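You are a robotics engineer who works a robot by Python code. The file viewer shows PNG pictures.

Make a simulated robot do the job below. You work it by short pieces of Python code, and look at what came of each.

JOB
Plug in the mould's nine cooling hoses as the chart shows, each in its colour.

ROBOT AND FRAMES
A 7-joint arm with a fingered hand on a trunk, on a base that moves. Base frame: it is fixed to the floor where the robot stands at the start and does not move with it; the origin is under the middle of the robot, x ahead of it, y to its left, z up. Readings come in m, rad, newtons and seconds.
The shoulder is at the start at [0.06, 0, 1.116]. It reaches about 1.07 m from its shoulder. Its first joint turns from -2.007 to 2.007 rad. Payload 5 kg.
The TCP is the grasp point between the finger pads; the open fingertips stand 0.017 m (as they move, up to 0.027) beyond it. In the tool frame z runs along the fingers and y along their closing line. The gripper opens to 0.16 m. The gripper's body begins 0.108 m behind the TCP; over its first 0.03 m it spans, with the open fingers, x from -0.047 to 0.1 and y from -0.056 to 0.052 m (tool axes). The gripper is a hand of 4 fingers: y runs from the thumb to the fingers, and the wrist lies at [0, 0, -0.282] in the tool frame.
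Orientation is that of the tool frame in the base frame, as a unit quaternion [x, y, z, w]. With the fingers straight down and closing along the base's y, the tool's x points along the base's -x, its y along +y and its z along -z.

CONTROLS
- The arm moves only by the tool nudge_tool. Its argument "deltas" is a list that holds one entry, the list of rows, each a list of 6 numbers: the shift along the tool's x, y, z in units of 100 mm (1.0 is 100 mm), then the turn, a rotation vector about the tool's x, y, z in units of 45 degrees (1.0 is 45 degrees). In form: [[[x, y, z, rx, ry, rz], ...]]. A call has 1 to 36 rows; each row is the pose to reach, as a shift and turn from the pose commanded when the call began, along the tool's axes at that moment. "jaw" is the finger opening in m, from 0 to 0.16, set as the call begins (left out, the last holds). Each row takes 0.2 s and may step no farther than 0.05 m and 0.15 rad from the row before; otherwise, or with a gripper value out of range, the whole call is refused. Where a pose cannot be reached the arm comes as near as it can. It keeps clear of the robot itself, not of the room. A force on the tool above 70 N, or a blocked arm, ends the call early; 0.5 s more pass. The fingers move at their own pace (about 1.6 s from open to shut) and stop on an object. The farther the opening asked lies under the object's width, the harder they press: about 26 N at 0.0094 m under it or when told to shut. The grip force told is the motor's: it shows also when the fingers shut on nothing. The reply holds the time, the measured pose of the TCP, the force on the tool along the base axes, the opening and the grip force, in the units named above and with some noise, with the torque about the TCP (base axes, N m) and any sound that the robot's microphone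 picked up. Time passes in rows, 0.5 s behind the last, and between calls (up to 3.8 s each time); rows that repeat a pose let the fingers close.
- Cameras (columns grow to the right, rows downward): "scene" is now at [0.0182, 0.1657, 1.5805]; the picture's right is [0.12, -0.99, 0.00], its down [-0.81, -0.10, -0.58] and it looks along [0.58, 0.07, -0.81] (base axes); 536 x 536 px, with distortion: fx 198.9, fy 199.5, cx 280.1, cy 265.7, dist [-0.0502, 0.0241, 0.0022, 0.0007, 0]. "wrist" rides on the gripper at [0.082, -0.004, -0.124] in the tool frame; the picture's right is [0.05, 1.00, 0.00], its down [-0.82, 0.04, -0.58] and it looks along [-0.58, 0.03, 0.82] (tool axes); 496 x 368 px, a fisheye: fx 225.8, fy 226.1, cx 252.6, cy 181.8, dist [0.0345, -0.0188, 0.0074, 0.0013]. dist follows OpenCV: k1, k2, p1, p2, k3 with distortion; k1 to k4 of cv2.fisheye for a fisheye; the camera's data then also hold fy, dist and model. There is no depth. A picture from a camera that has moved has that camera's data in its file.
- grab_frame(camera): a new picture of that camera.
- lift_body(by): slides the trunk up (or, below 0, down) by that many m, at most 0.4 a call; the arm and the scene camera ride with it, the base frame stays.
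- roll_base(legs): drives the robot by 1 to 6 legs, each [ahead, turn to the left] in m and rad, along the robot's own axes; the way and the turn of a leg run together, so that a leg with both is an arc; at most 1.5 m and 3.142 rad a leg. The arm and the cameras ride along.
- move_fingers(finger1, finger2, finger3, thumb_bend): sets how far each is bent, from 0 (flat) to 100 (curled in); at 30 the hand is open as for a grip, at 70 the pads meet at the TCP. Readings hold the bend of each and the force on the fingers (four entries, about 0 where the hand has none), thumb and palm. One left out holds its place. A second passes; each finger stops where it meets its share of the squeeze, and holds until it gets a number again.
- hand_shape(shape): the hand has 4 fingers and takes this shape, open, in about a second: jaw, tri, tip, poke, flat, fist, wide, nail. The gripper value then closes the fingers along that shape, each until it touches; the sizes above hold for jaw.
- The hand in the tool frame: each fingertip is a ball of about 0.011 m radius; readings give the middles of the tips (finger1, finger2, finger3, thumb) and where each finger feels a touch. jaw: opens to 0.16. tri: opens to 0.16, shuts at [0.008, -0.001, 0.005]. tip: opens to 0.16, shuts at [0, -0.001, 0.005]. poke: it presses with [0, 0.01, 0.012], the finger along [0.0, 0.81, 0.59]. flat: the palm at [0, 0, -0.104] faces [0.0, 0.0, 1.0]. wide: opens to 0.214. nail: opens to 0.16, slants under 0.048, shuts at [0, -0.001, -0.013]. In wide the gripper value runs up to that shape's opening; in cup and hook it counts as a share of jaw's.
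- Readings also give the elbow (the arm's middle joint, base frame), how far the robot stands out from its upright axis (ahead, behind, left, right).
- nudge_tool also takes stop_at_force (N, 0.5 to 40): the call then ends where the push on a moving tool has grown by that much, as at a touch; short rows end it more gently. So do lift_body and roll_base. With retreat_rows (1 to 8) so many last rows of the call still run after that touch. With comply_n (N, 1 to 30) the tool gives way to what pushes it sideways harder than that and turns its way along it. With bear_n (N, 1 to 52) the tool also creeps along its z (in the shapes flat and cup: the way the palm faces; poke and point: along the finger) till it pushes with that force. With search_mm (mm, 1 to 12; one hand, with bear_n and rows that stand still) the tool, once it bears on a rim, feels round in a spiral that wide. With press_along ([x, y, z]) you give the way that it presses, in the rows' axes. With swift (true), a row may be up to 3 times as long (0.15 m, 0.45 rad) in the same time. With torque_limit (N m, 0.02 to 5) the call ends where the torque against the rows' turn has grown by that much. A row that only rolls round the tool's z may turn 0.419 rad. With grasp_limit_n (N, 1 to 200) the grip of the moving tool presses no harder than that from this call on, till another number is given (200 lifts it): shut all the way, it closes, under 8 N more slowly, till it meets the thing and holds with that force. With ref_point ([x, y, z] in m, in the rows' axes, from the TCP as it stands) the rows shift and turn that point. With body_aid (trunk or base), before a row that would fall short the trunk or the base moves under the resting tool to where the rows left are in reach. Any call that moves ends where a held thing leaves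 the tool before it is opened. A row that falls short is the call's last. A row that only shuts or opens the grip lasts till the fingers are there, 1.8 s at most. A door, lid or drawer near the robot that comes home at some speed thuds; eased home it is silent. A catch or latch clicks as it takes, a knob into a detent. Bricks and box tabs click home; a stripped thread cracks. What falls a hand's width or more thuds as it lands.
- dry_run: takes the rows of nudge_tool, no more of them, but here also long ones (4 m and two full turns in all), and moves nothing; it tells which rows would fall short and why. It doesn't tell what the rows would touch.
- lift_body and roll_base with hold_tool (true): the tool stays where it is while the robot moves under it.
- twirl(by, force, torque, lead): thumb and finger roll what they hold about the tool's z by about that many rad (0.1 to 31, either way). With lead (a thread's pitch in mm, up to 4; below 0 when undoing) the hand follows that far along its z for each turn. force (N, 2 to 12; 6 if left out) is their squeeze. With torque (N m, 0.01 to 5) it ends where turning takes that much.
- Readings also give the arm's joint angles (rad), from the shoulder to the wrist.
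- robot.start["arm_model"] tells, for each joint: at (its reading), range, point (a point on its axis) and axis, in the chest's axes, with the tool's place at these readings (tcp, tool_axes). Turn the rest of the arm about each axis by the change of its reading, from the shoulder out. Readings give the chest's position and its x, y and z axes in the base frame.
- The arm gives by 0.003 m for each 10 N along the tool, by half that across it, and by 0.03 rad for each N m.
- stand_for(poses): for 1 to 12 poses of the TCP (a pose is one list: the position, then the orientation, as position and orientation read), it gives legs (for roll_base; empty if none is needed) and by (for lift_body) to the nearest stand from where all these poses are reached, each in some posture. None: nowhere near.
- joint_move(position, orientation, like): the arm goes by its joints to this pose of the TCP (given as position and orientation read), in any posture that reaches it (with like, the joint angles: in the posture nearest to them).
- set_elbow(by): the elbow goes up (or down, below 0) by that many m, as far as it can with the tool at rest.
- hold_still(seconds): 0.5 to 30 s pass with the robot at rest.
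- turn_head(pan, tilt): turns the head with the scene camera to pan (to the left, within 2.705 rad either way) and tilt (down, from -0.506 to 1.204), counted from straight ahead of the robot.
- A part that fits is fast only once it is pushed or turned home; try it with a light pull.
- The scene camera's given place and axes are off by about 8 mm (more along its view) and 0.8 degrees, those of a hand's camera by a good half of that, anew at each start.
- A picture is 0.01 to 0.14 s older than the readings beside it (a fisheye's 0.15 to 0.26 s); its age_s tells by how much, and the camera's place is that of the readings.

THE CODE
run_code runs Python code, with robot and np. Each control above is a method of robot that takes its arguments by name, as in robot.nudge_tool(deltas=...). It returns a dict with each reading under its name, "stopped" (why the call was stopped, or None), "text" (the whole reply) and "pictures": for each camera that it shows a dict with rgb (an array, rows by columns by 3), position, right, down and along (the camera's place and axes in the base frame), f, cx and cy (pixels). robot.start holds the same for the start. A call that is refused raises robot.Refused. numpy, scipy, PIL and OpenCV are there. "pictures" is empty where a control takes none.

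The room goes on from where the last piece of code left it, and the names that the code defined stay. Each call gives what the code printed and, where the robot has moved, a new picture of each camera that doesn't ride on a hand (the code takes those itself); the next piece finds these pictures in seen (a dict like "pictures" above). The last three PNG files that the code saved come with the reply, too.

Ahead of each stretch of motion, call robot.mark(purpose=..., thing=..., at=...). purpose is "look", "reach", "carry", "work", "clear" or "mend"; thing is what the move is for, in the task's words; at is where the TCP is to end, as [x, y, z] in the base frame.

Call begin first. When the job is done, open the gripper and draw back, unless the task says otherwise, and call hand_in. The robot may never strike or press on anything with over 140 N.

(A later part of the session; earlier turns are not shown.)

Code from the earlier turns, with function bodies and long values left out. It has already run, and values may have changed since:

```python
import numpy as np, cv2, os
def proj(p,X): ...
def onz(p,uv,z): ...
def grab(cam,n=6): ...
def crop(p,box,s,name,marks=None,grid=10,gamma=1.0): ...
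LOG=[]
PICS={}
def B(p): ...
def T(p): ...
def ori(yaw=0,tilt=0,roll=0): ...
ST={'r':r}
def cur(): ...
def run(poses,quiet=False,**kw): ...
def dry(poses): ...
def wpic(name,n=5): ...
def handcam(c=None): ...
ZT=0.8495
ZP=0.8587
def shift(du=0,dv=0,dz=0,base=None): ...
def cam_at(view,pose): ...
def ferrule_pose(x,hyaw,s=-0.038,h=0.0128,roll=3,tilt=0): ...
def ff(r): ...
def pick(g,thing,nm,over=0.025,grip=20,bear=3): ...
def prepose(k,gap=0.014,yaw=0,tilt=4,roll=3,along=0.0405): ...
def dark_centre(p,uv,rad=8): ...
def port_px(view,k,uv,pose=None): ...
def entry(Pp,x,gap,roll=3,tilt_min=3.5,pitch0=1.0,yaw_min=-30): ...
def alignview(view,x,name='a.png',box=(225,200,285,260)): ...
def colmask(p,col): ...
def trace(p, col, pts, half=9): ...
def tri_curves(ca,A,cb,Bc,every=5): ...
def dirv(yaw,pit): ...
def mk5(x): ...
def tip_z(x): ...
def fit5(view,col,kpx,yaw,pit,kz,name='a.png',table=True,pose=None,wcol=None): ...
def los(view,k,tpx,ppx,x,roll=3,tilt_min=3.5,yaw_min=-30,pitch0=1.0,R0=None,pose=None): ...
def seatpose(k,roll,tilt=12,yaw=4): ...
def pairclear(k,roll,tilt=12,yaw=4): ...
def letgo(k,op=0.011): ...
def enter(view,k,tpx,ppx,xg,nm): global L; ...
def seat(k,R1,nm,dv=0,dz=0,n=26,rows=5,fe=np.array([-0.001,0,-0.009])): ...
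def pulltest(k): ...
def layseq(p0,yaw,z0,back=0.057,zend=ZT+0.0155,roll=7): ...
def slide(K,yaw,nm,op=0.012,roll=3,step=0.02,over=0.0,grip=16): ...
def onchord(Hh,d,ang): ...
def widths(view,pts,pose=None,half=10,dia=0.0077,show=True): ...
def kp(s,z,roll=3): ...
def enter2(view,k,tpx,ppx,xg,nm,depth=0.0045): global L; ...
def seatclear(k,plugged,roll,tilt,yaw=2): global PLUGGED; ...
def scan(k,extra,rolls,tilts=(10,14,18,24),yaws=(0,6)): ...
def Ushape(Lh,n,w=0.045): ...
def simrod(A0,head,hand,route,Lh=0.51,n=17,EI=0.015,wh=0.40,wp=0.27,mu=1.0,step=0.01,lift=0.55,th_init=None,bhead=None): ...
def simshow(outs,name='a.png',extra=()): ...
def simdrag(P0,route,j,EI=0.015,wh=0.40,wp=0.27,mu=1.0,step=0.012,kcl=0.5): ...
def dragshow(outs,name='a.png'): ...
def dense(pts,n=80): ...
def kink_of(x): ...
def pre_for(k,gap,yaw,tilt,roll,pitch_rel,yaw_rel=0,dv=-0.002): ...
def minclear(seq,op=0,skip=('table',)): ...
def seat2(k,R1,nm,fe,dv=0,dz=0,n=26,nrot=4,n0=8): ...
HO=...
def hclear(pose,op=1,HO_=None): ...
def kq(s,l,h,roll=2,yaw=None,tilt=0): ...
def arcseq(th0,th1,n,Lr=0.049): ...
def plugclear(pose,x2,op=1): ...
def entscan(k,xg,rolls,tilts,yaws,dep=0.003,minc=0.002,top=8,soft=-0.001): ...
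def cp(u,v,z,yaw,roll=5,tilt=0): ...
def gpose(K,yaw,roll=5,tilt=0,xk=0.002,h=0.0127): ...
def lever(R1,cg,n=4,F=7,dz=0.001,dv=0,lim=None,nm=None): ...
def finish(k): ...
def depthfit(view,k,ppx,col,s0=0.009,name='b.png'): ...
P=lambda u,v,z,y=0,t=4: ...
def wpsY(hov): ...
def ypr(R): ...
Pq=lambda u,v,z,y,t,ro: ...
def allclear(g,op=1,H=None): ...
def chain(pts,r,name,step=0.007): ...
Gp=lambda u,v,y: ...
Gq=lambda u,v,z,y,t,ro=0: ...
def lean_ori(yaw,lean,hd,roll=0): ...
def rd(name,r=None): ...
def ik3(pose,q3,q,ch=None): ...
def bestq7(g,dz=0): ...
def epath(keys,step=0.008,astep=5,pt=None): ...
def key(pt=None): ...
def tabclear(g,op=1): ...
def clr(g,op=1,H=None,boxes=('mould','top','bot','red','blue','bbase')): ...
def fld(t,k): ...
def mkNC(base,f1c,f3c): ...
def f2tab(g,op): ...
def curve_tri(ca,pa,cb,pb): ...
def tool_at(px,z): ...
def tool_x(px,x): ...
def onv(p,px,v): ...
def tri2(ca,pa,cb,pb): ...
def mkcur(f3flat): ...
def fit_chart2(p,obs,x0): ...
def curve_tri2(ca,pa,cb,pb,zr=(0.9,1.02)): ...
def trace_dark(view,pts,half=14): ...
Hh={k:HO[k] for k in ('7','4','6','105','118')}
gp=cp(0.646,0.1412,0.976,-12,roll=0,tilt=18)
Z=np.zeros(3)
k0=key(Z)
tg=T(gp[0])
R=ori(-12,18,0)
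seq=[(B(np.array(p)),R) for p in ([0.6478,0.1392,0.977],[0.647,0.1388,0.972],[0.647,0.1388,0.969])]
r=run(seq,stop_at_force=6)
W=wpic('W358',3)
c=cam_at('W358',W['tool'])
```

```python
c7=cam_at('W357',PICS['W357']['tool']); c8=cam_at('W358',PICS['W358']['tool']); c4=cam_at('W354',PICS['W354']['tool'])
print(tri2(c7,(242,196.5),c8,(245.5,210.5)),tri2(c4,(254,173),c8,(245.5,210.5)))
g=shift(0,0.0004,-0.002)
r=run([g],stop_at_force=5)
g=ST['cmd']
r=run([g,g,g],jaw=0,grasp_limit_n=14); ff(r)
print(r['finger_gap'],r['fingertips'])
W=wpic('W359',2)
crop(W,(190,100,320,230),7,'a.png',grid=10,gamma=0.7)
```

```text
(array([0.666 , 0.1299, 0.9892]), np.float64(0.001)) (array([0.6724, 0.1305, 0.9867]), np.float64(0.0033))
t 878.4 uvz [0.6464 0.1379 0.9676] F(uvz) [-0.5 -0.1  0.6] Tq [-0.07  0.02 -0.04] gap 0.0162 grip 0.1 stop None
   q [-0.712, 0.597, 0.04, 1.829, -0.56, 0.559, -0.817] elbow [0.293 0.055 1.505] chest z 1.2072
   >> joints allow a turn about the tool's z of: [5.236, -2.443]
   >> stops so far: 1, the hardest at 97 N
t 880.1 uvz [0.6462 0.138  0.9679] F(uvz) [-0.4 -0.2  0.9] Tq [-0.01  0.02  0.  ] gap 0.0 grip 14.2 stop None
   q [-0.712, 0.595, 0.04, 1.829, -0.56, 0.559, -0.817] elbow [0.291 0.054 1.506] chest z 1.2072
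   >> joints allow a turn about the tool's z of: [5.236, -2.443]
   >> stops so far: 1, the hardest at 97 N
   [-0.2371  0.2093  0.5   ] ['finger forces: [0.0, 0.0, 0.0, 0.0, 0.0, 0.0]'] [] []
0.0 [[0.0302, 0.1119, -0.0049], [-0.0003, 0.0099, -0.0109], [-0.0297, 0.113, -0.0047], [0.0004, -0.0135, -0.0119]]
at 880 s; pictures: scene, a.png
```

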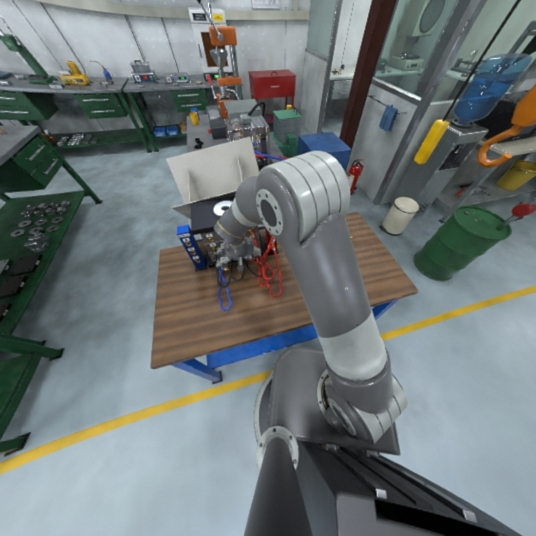

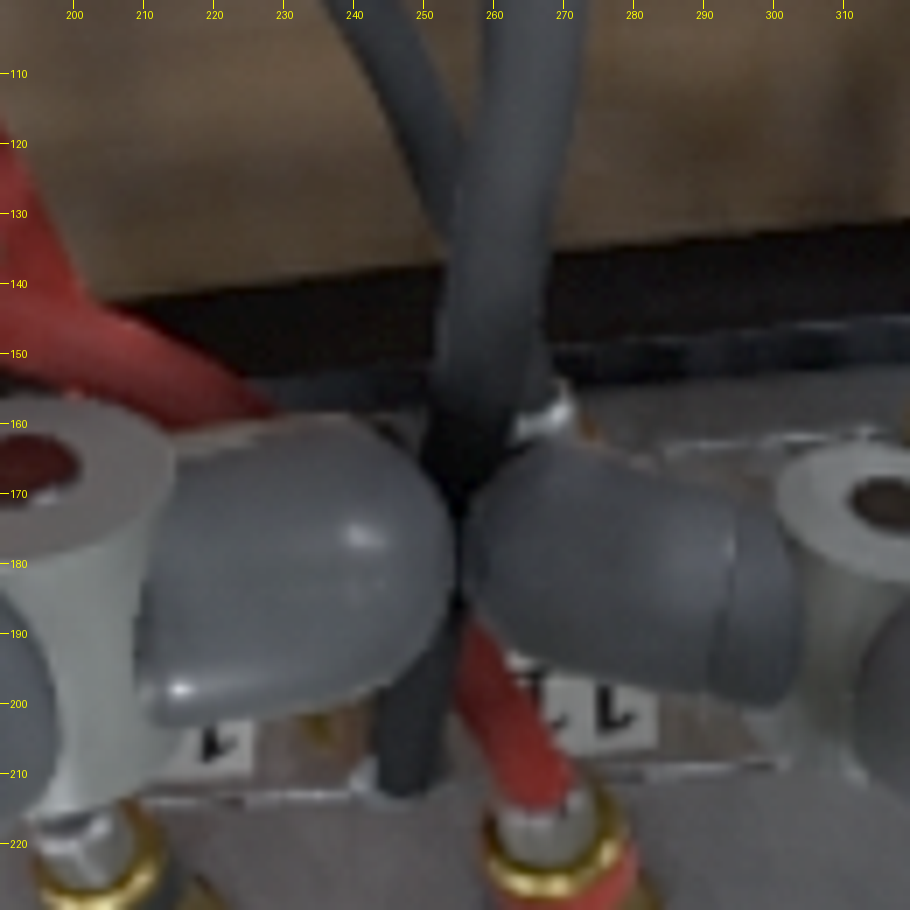

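```python
r=robot.hold_still(seconds=0.5); ST['r']=r; LOG.append(r['text']); ff(r); print(r['finger_gap'],r['grasp_force'],r['fingertips'],r['bend'])
W=wpic('W360',2)
crop(W,(190,100,320,230),7,'a.png',grid=10,gamma=0.7)
```

```text
[-0.5801  0.6808  0.7   ] ['finger forces: [0.0, 0.0, 0.1, 0.0, 0.0, 0.0]'] [] []
0.0 14.3 [[0.0298, 0.1, 0.0032], [-0.0003, 0.0099, -0.0109], [-0.0302, 0.0998, 0.0017], [0.0004, -0.0135, -0.0119]] [23.0, 74.0, 23.0, 61.0]
at 881 s; pictures: scene, a.png
```

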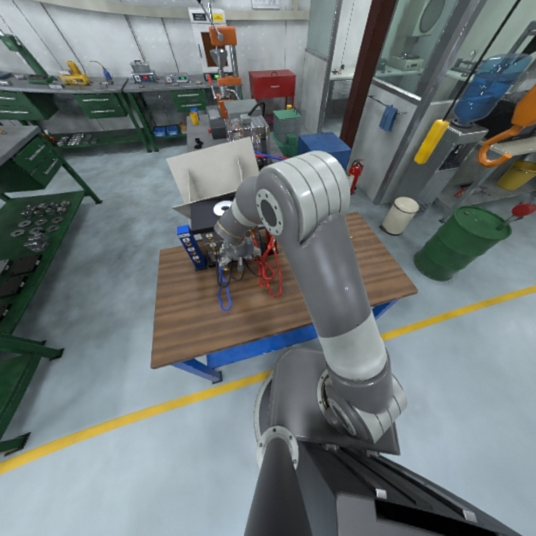

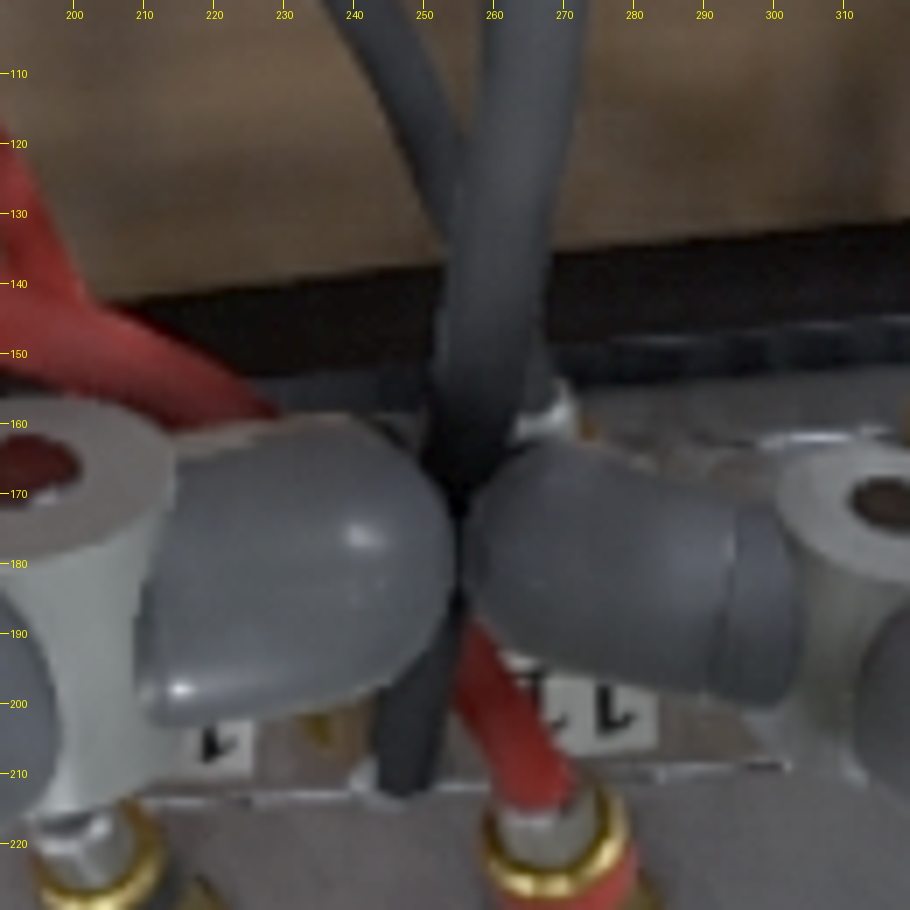

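```python
g=ST['cmd']
robot.mark(purpose='mend',thing='black hose 6-3, just behind its free plug',at=[float(x) for x in shift(-0.003,0.001,-0.008)[0]])
r=run([g,g,shift(-0.001,0.0005,-0.002),shift(-0.002,0.001,-0.005),shift(-0.003,0.0015,-0.008)],jaw=0.012,stop_at_force=6); ff(r)
print(r['fingertips'])
W=wpic('W361',3)
c=cam_at('W361',W['tool']); c9=cam_at('W360',PICS['W360']['tool'])
Kk=onz(c9,np.array([247,213.]),0.983); Rr_=onz(c9,np.array([195,150.]),0.962)
print(T(Kk))
crop(W,(190,100,320,240),6.5,'a.png',grid=10,gamma=0.7,marks=np.vstack([proj(handcam(),np.array([[0,-0.0014,-0.005]])),proj(c,np.array([Kk,Rr_]))]))
```

```text
t 882.6 uvz [0.6452 0.141  0.9614] F(uvz) [2.  0.3 4.5] Tq [ 0.34 -0.12 -0.12] gap 0.0123 grip 0.0 stop None
   q [-0.719, 0.602, 0.035, 1.843, -0.557, 0.525, -0.791] elbow [0.293 0.058 1.507] chest z 1.2073
   >> touch: [-, -, [-0.0291, 0.1297, -0.0082], -]
   >> joints allow a turn about the tool's z of: [5.236, -2.618]
   >> stops so far: 1, the hardest at 97 N
   [1.9947 0.3483 4.5   ] ['finger forces: [0.0, 0.0, 3.0, 0.1, 0.0, 0.1]'] ['touch: [-, -, [-0.0291, 0.1297, -0.0082], -]'] []
[[0.0298, 0.1241, -0.0152], [-0.0012, 0.0172, -0.0117], [-0.0304, 0.1263, -0.0166], [0.0008, -0.0193, -0.0137]]
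[0.6751 0.128  0.983 ]
at 883 s; pictures: scene, a.png
```

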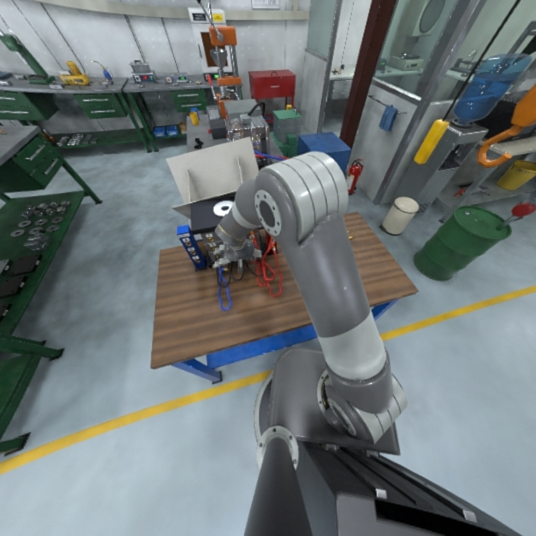

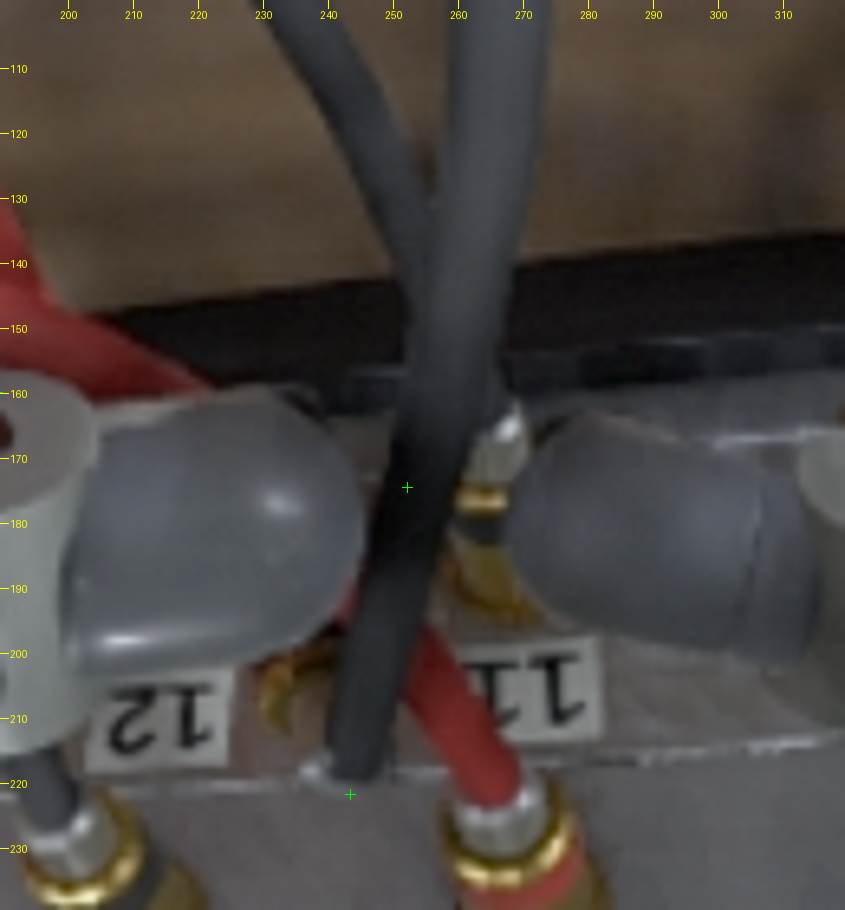

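```python
g=ST['cmd']
r=run([g,g,g],jaw=0,grasp_limit_n=14); ff(r)
print(r['finger_gap'],r['fingertips'])
W=wpic('W362',2)
crop(W,(190,100,320,240),6.5,'a.png',grid=10,gamma=0.7)
```

```text
t 884.2 uvz [0.6435 0.1413 0.9619] F(uvz) [-0.3 -1.4  4.6] Tq [ 0.52 -0.21  0.09] gap 0.0001 grip 14.4 stop None
   q [-0.714, 0.599, 0.04, 1.85, -0.553, 0.517, -0.792] elbow [0.294 0.056 1.504] chest z 1.2072
   >> touch: [-, -, [-0.0312, 0.1267, -0.006], -]
   >> joints allow a turn about the tool's z of: [5.236, -2.618]
   >> stops so far: 1, the hardest at 97 N
   [-1.3894 -0.7139  5.4   ] ['finger forces: [0.0, 0.0, 3.6, 0.1, 0.0, 0.0]'] ['touch: [-, -, [-0.0312, 0.1267, -0.006], -]'] []
0.0001 [[0.0304, 0.11, -0.0041], [-0.0005, 0.0101, -0.0106], [-0.0292, 0.1225, -0.0125], [-0.0004, -0.0139, -0.0133]]
at 884 s; pictures: scene, a.png
```

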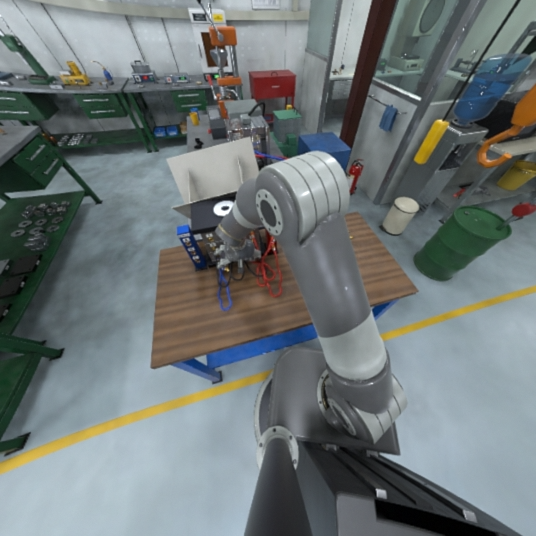

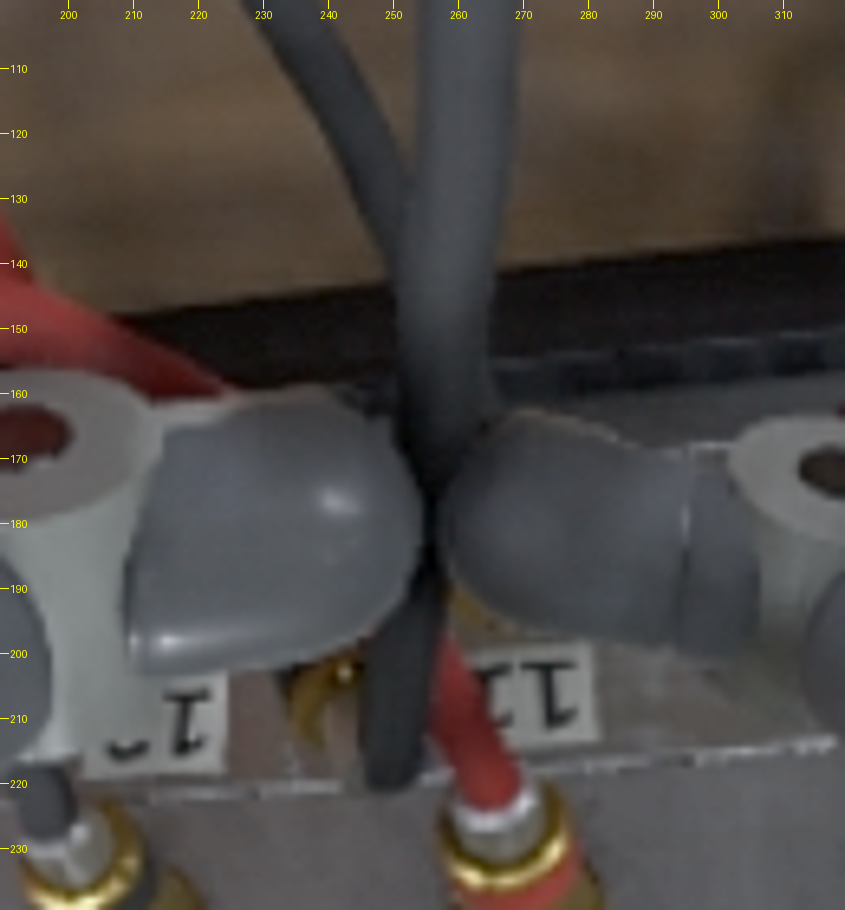

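```python
robot.mark(purpose='carry',thing='free plug of the black hose 6-3, to the top of the mould for a new grip',at=[float(x) for x in B(np.array([0.735,0.27,1.11]))])
k0=key(Z); print(k0)
seq=epath([k0,[0.6425,0.1425,0.985,-11,19,0],[0.638,0.150,1.02,-8,22,1],[0.634,0.165,1.045,-5,24,2]],step=0.010,pt=Z)
for s in seq[::2]: print(clr(s,0,{'4':HO['4']}))
r=run(seq,stop_at_force=8); ff(r); print(r['fingertips'])
W=wpic('W363',2)
crop(W,(150,40,360,260),4.3,'a.png',grid=10,gamma=0.7)
```

```text
[np.float64(0.6439999999999999), np.float64(0.14070000000000002), np.float64(0.959), np.float64(-12.0), np.float64(18.0), np.float64(0.0)]
([('plug5', (0.0107, 'f30')), ('plug6', (0.0162, 'f30'))], {'4': (-0.0051, 'th2')}, 0.0933)
([('plug5', (0.0146, 'f30')), ('plug6', (0.025, 'f30'))], {'4': (0.0051, 'th1')}, 0.1114)
([('plug5', (0.0279, 'f30')), ('mould', (0.038, 'f30'))], {'4': (0.0152, 'th1')}, 0.13)
([('mould', (0.0437, 'f30')), ('plug5', (0.0462, 'f30'))], {'4': (0.0266, 'th1')}, 0.149)
([('top', (0.0496, 'f31')), ('mould', (0.0499, 'f30'))], {'4': (0.0418, 'th1')}, 0.166)
([('top', (0.0481, 'f30')), ('mould', (0.054, 'f30'))], {'4': (0.0523, 'th1')}, 0.1769)
t 888.6 uvz [0.6347 0.166  1.0445] F(uvz) [ 0.6  0.2 -0.8] Tq [ 0.01  0.02 -0.01] gap 0.0 grip 13.6 stop None
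   q [-0.737, 0.414, 0.068, 1.925, -0.592, 0.527, -0.84] elbow [0.236 0.041 1.548] chest z 1.2072
   >> joints allow a turn about the tool's z of: [5.411, -2.443]
   >> stops so far: 1, the hardest at 97 N
   [ 0.6165  0.1728 -0.8   ] ['finger forces: [0.1, 0.0, 0.0, 0.0, 0.0, 0.1]'] [] []
[[0.0295, 0.0948, 0.0043], [-0.0005, 0.0101, -0.0106], [-0.0302, 0.0936, 0.0039], [-0.0004, -0.0139, -0.0133]]
at 889 s; pictures: scene, a.png
```

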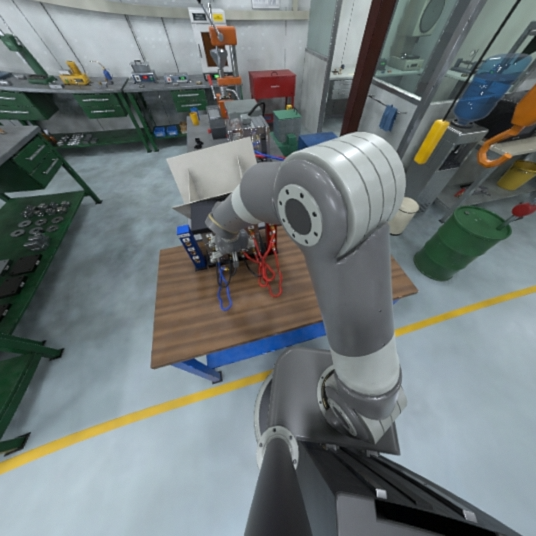

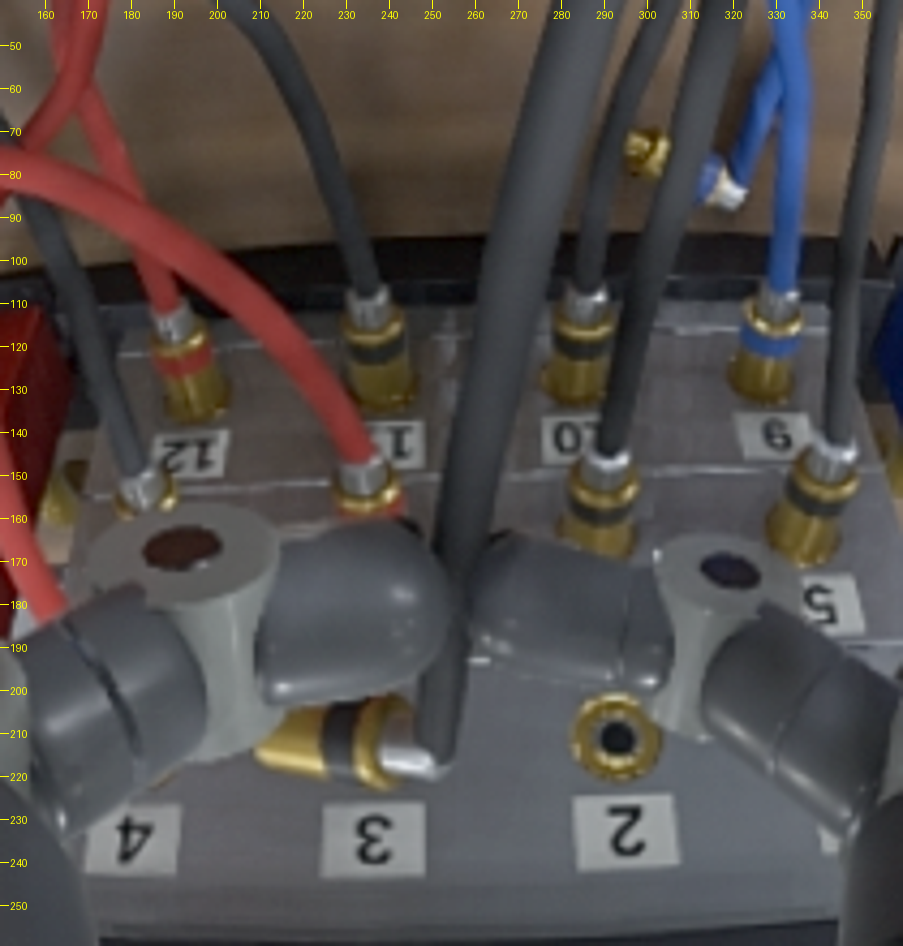

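```python
W=wpic('W364',2)
crop(W,(150,120,330,260),5,'a.png',grid=10,gamma=0.7)
S=grab('scene',4); PICS['S364']=S
crop(S,(190,210,290,310),9,'b.png',grid=10,gamma=0.8)
```

```text
at 889 s; pictures: a.png, b.png
```

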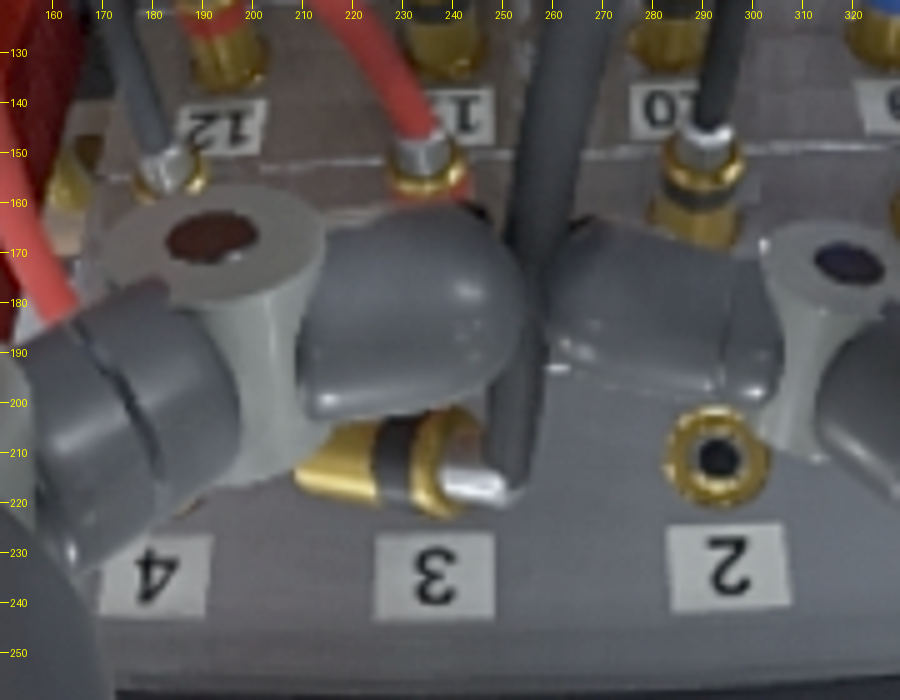

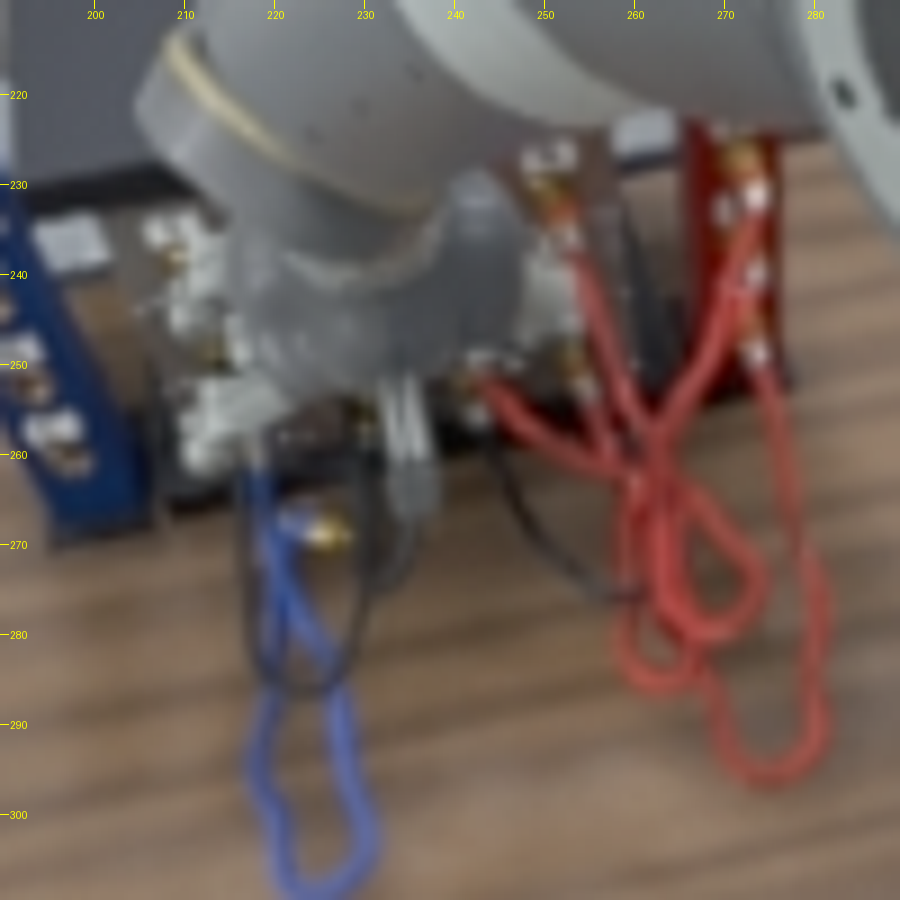

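```python
k0=key(Z)
seq=epath([k0,[0.636,0.20,1.09,-2,22,3],[0.655,0.245,1.14,2,20,4],[0.70,0.275,1.165,5,18,5]],step=0.02,pt=Z)
print(len(seq)); d=dry(seq); print(d['text'][:300])
for s in seq[::2]: print(clr(s,0)[0])
r=run(seq,stop_at_force=8); ff(r); print(r['fingertips'])
W=wpic('W365',2)
crop(W,(130,60,400,300),3.5,'a.png',grid=10,gamma=0.7)
```

```text
11
every row is in reach
fingertips at the last pose, as now bent (base frame): [[0.468, 0.599, 1.16], [0.529, 0.535, 1.176], [0.519, 0.624, 1.178], [0.54, 0.512, 1.176]]
[('top', (0.0465, 'f30')), ('mould', (0.0544, 'f30'))]
[('top', (0.0457, 'f30')), ('mould', (0.0575, 'f30'))]
[('top', (0.0448, 'f30')), ('blue', (0.0602, 'f30'))]
[('top', (0.0575, 'f30')), ('blue', (0.0693, 'f30'))]
[('top', (0.0618, 'th1')), ('blue', (0.0724, 'f30'))]
[('top', (0.0611, 'th1')), ('blue', (0.0779, 'f30'))]
t 897.0 uvz [0.7    0.2756 1.1632] F(uvz) [ 0.4 -0.7 -2.3] Tq [ 0.01 -0.04  0.  ] gap 0.0 grip 13.8 stop None
   q [-0.677, 0.562, 0.262, 1.339, -0.525, 1.108, -1.365] elbow [0.28  0.052 1.516] chest z 1.2072
   >> joints allow a turn about the tool's z of: [5.934, -1.745]
   >> stops so far: 1, the hardest at 97 N
   [ 0.3569 -0.6947 -2.3   ] ['finger forces: [0.0, 0.0, 0.0, 0.0, 0.1, 0.0]'] [] []
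[[0.0298, 0.0952, 0.0048], [0.0007, 0.0099, -0.0114], [-0.0302, 0.0936, 0.0039], [0.0, -0.0137, -0.0127]]
at 897 s; pictures: scene, a.png
```

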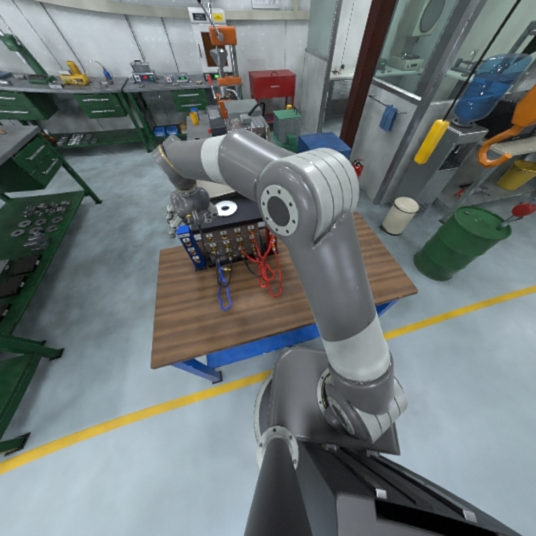

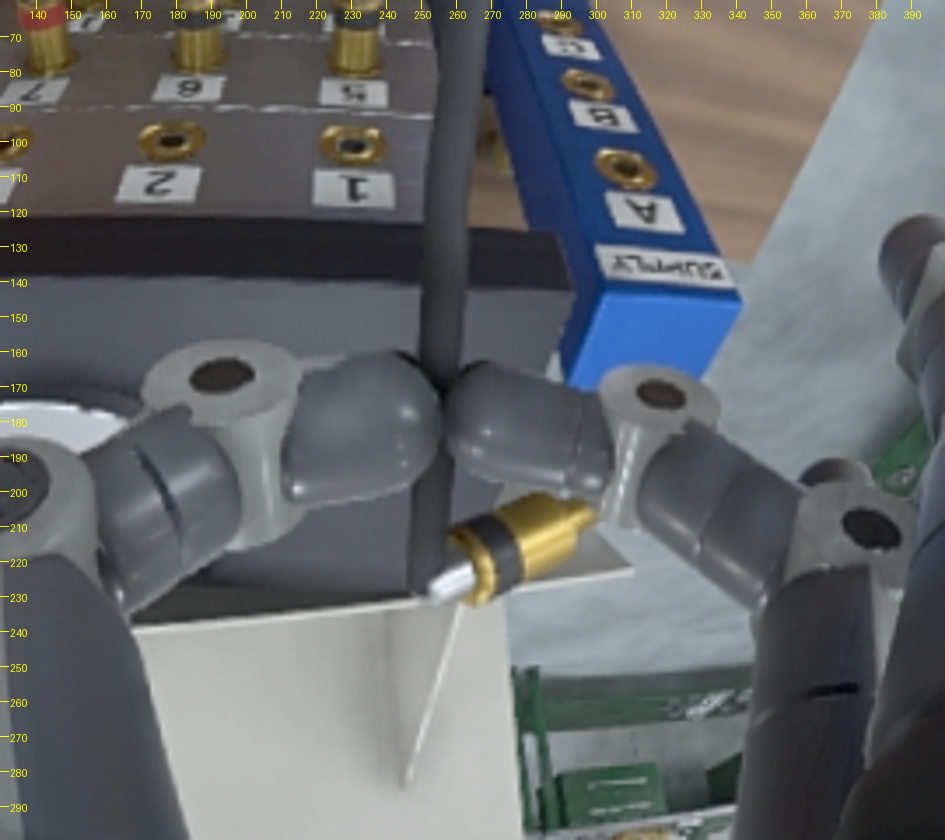

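```python
k0=key(Z)
seq=epath([k0,[0.745,0.262,1.162,5,16,5],[0.783,0.255,1.145,5,13,5]],step=0.016,pt=Z)
print(len(seq)); d=dry(seq); print(d['text'][:100])
r=run(seq,stop_at_force=6); ff(r); print(r['fingertips'])
W=wpic('W366',2)
c=cam_at('W366',W['tool'])
edge=[[0.7245,v,1.109] for v in (0.2,0.26,0.324)]+[[u,0.324,1.109] for u in (0.78,0.84,0.903)]
crop(W,(130,60,400,300),3.5,'a.png',grid=10,gamma=0.7,marks=proj(c,np.array([B(np.array(x)) for x in edge])))
```

```text
7
every row is in reach
fingertips at the last pose, as now bent (base frame): [[0.551, 0.613, 1.141],
t 901.4 uvz [0.7826 0.256  1.1438] F(uvz) [-1.6 -0.5 -2.1] Tq [ 0.03 -0.01  0.  ] gap 0.0 grip 14.2 stop None
   q [-0.656, 0.857, 0.241, 0.867, -0.586, 1.407, -1.602] elbow [0.361 0.063 1.434] chest z 1.2072
   >> joints allow a turn about the tool's z of: [5.061, -1.396]
   >> stops so far: 1, the hardest at 97 N
   [-1.6265 -0.5046 -2.1   ] ['finger forces: [0.0, 0.0, 0.0, 0.0, 0.0, 0.0]'] [] []
[[0.0298, 0.0952, 0.0048], [0.0007, 0.0099, -0.0114], [-0.0302, 0.0936, 0.0039], [0.0, -0.0137, -0.0127]]
at 902 s; pictures: scene, a.png
```

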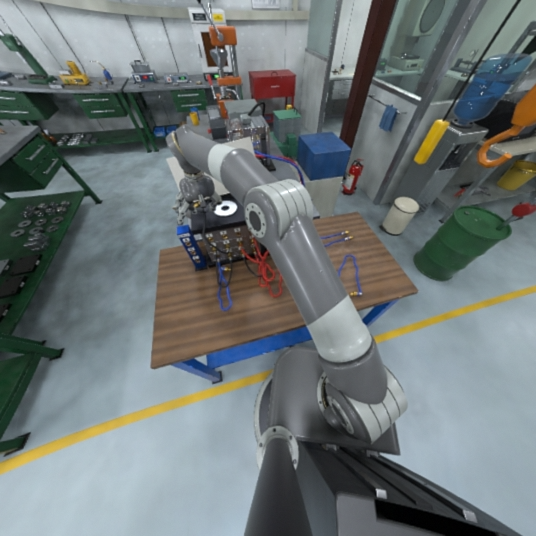

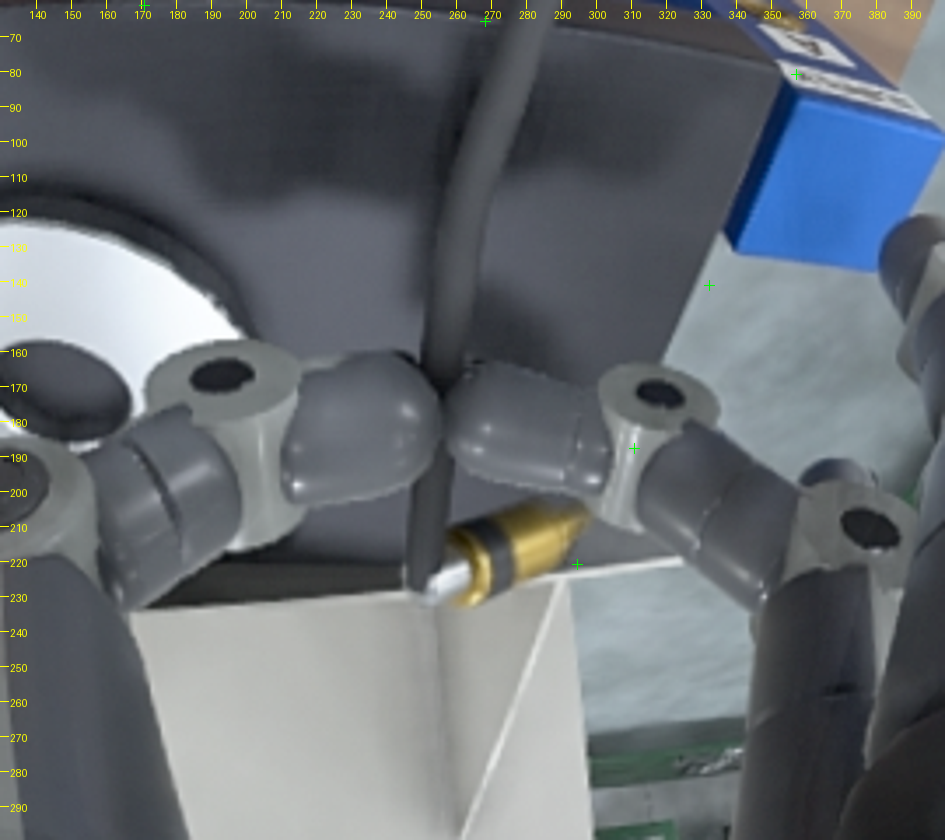

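```python
g=gpose(np.array([0.5,0.2,ZP]),5,roll=5,tilt=7,xk=0.0025,h=0.0128); dzt=T(g[0])[2]-ZT; print('TCP over surface',dzt)
ZM=1.109
k0=key(Z); zz=ZM+dzt+0.003
seq=epath([k0,[0.785,0.264,1.125,5,9,5],[0.781,0.270,zz+0.001,5,7,5],[0.768,0.286,zz,5,7,5],[0.752,0.296,zz,5,7,5]],step=0.007,pt=Z)
print(len(seq)); d=dry(seq); print(d['text'][:30]); print(clr(seq[-1],0)[0],clr(seq[len(seq)//2],0)[0])
r=run(seq,stop_at_force=6); ff(r); print(r['fingertips'])
W=wpic('W367',2)
c=cam_at('W367',W['tool'])
crop(W,(150,100,370,290),4.2,'a.png',grid=10,gamma=0.7,marks=proj(c,np.array([B(np.array(x)) for x in edge])))
```

```text
TCP over surface 6.801825945290663e-05
13
every row is in reach
fingerti
[('top', (0.0039, 'th0')), ('blue', (0.0228, 'f21'))] [('top', (0.0047, 'th0')), ('blue', (0.0114, 'f10'))]
t 908.5 uvz [0.7503 0.2947 1.1129] F(uvz) [-1.  -0.6  2.2] Tq [-0.    0.04  0.01] gap 0.0 grip 14.0 stop None
   q [-0.719, 0.922, 0.239, 0.813, -0.604, 1.513, -1.611] elbow [0.366 0.088 1.409] chest z 1.2072
   >> joints allow a turn about the tool's z of: [5.061, -1.396]
   >> stops so far: 1, the hardest at 97 N
   [-1.0351 -0.647   2.2   ] ['finger forces: [0.1, 0.0, 0.0, 0.0, 0.0, 0.0]'] [] []
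[[0.0298, 0.0952, 0.0048], [0.0007, 0.0099, -0.0114], [-0.0302, 0.0936, 0.0039], [0.0, -0.0137, -0.0127]]
at 909 s; pictures: scene, a.png
```

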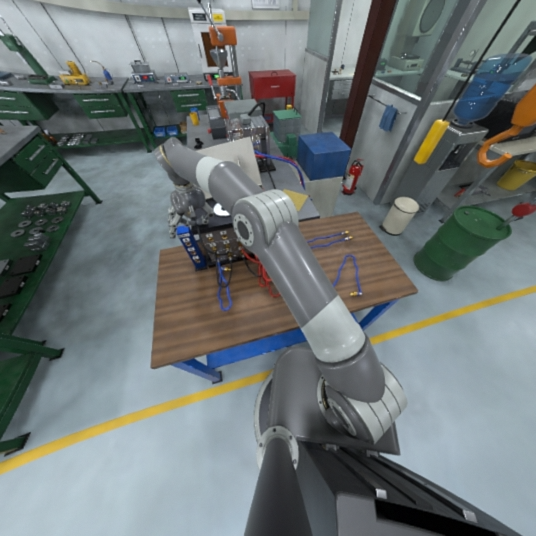

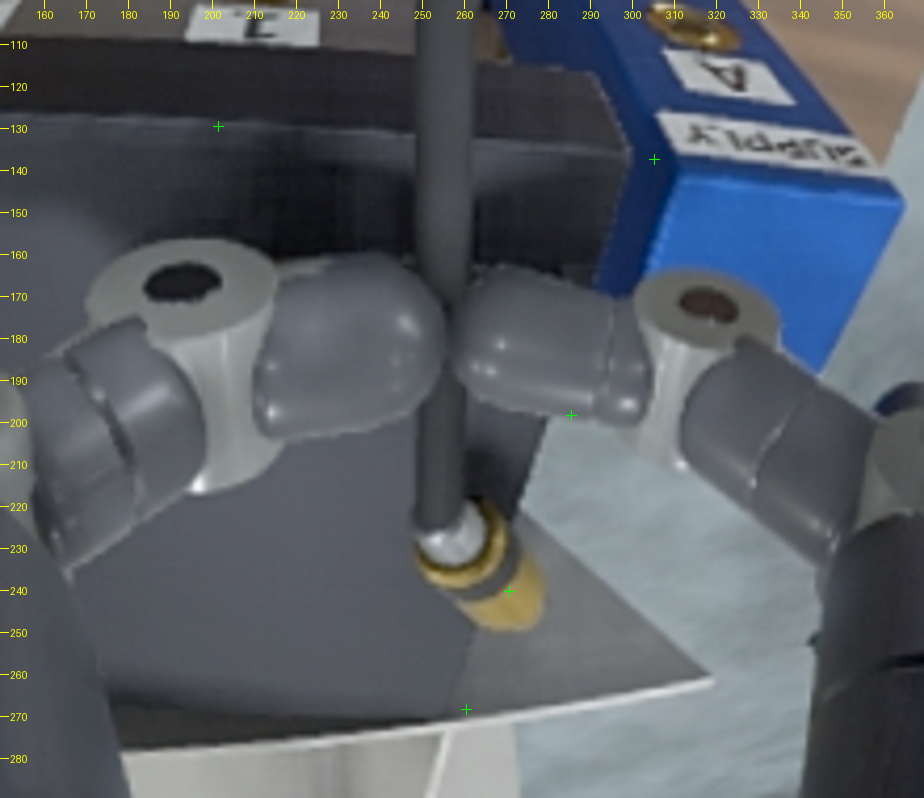

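```python
crop(W,(235,200,295,260),14,'a.png',grid=5,gamma=0.7)
for z in (1.118,1.122,1.126,1.13): print(z,T(onz(c,np.array([254,224.]),z)).round(4))
print('edge',[T(onz(c,np.array(p,float),1.109)).round(4) for p in ((299,137),(279,200),(273,222),(258,268),(200,128))])
```

```text
1.118 [0.8015 0.3011 1.118 ]
1.122 [0.7962 0.3    1.122 ]
1.126 [0.7908 0.2989 1.126 ]
1.13 [0.7855 0.2979 1.13  ]
edge [array([0.7246, 0.3197, 1.109 ]), array([0.7821, 0.319 , 1.109 ]), array([0.8104, 0.32  , 1.109 ]), array([0.9016, 0.3207, 1.109 ]), array([0.7234, 0.2591, 1.109 ])]
at 909 s; pictures: a.png
```

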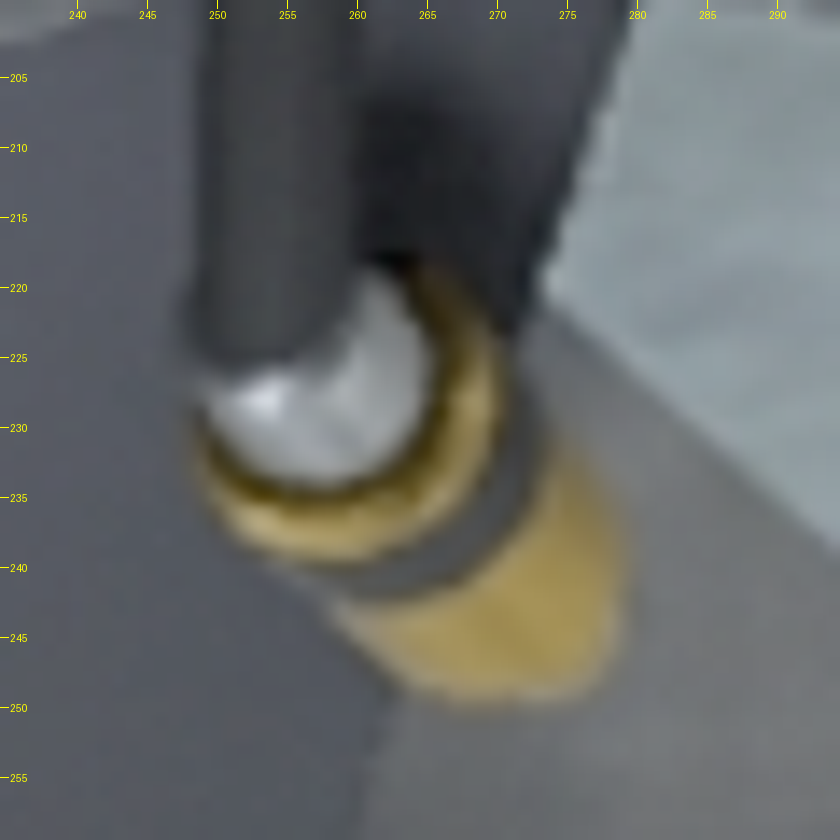

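```python
robot.mark(purpose='mend',thing='slide the pinch up to the ferrule of the black plug',at=[float(x) for x in shift(0.04,0,-0.002)[0]])
print(T(ST['cmd'][0]))
seq=[shift(0.004*i,0.0005*i,-0.0007*i) for i in (1,2,3)]
r=run(seq,stop_at_force=6); ff(r); print(r['fingertips'])
W=wpic('W368',2)
c=cam_at('W368',W['tool'])
crop(W,(180,130,330,280),6,'a.png',grid=10,gamma=0.7)
```

```text
[0.752  0.296  1.1121]
t 909.6 uvz [0.7625 0.2969 1.1116] F(uvz) [-2.6 -0.4  4.6] Tq [-0.07  0.05  0.  ] gap 0.0 grip 14.5 stop None
   q [-0.731, 0.977, 0.229, 0.712, -0.623, 1.573, -1.648] elbow [0.379 0.095 1.392] chest z 1.2073
   >> touch: [-, -, -, [0.006, -0.0146, -0.0019]]
   >> joints allow a turn about the tool's z of: [5.061, -1.396]
   >> stops so far: 1, the hardest at 97 N
   [-2.5721 -0.4291  4.6   ] ['finger forces: [0.0, 0.1, 0.1, 0.0, 3.1, 0.1]'] ['touch: [-, -, -, [0.006, -0.0146, -0.0019]]'] []
[[0.0298, 0.0952, 0.0048], [0.0007, 0.0099, -0.0114], [-0.0302, 0.0936, 0.0039], [-0.0009, -0.0127, -0.0144]]
at 910 s; pictures: scene, a.png
```

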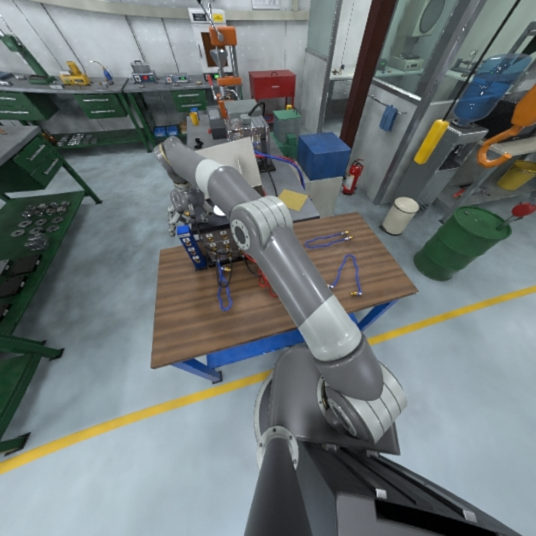

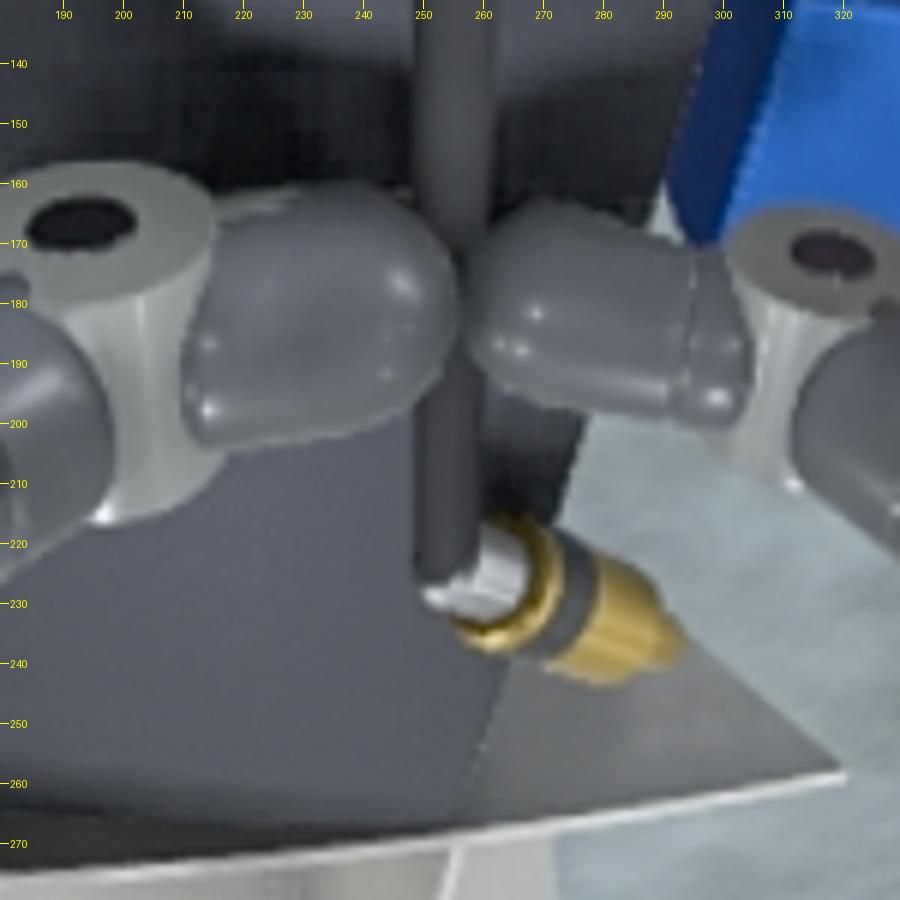

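```python
ZM=1.111
robot.mark(purpose='mend',thing='black plug, into line on the top plate',at=[float(x) for x in B(np.array([0.745,0.278,1.114]))])
k0=key(Z)
seq=epath([k0,[0.765,0.29,1.126,5,9,5],[0.778,0.258,1.128,5,9,5]],step=0.010,pt=Z)
r=run(seq,stop_at_force=6); ff(r)
W=wpic('W369',2)
crop(W,(180,130,330,280),6,'a.png',grid=10,gamma=0.7)
```

```text
t 912.3 uvz [0.7789 0.2596 1.1275] F(uvz) [-0.7  0.7 -1. ] Tq [ 0.01  0.02 -0.01] gap 0.0 grip 14.1 stop None
   q [-0.672, 0.925, 0.23, 0.77, -0.611, 1.527, -1.669] elbow [0.371 0.074 1.407] chest z 1.2072
   >> joints allow a turn about the tool's z of: [5.061, -1.396]
   >> stops so far: 1, the hardest at 97 N
   [-0.6722  0.7199 -1.    ] ['finger forces: [0.1, 0.0, 0.0, 0.0, 0.0, 0.1]'] [] []
at 913 s; pictures: scene, a.png
```

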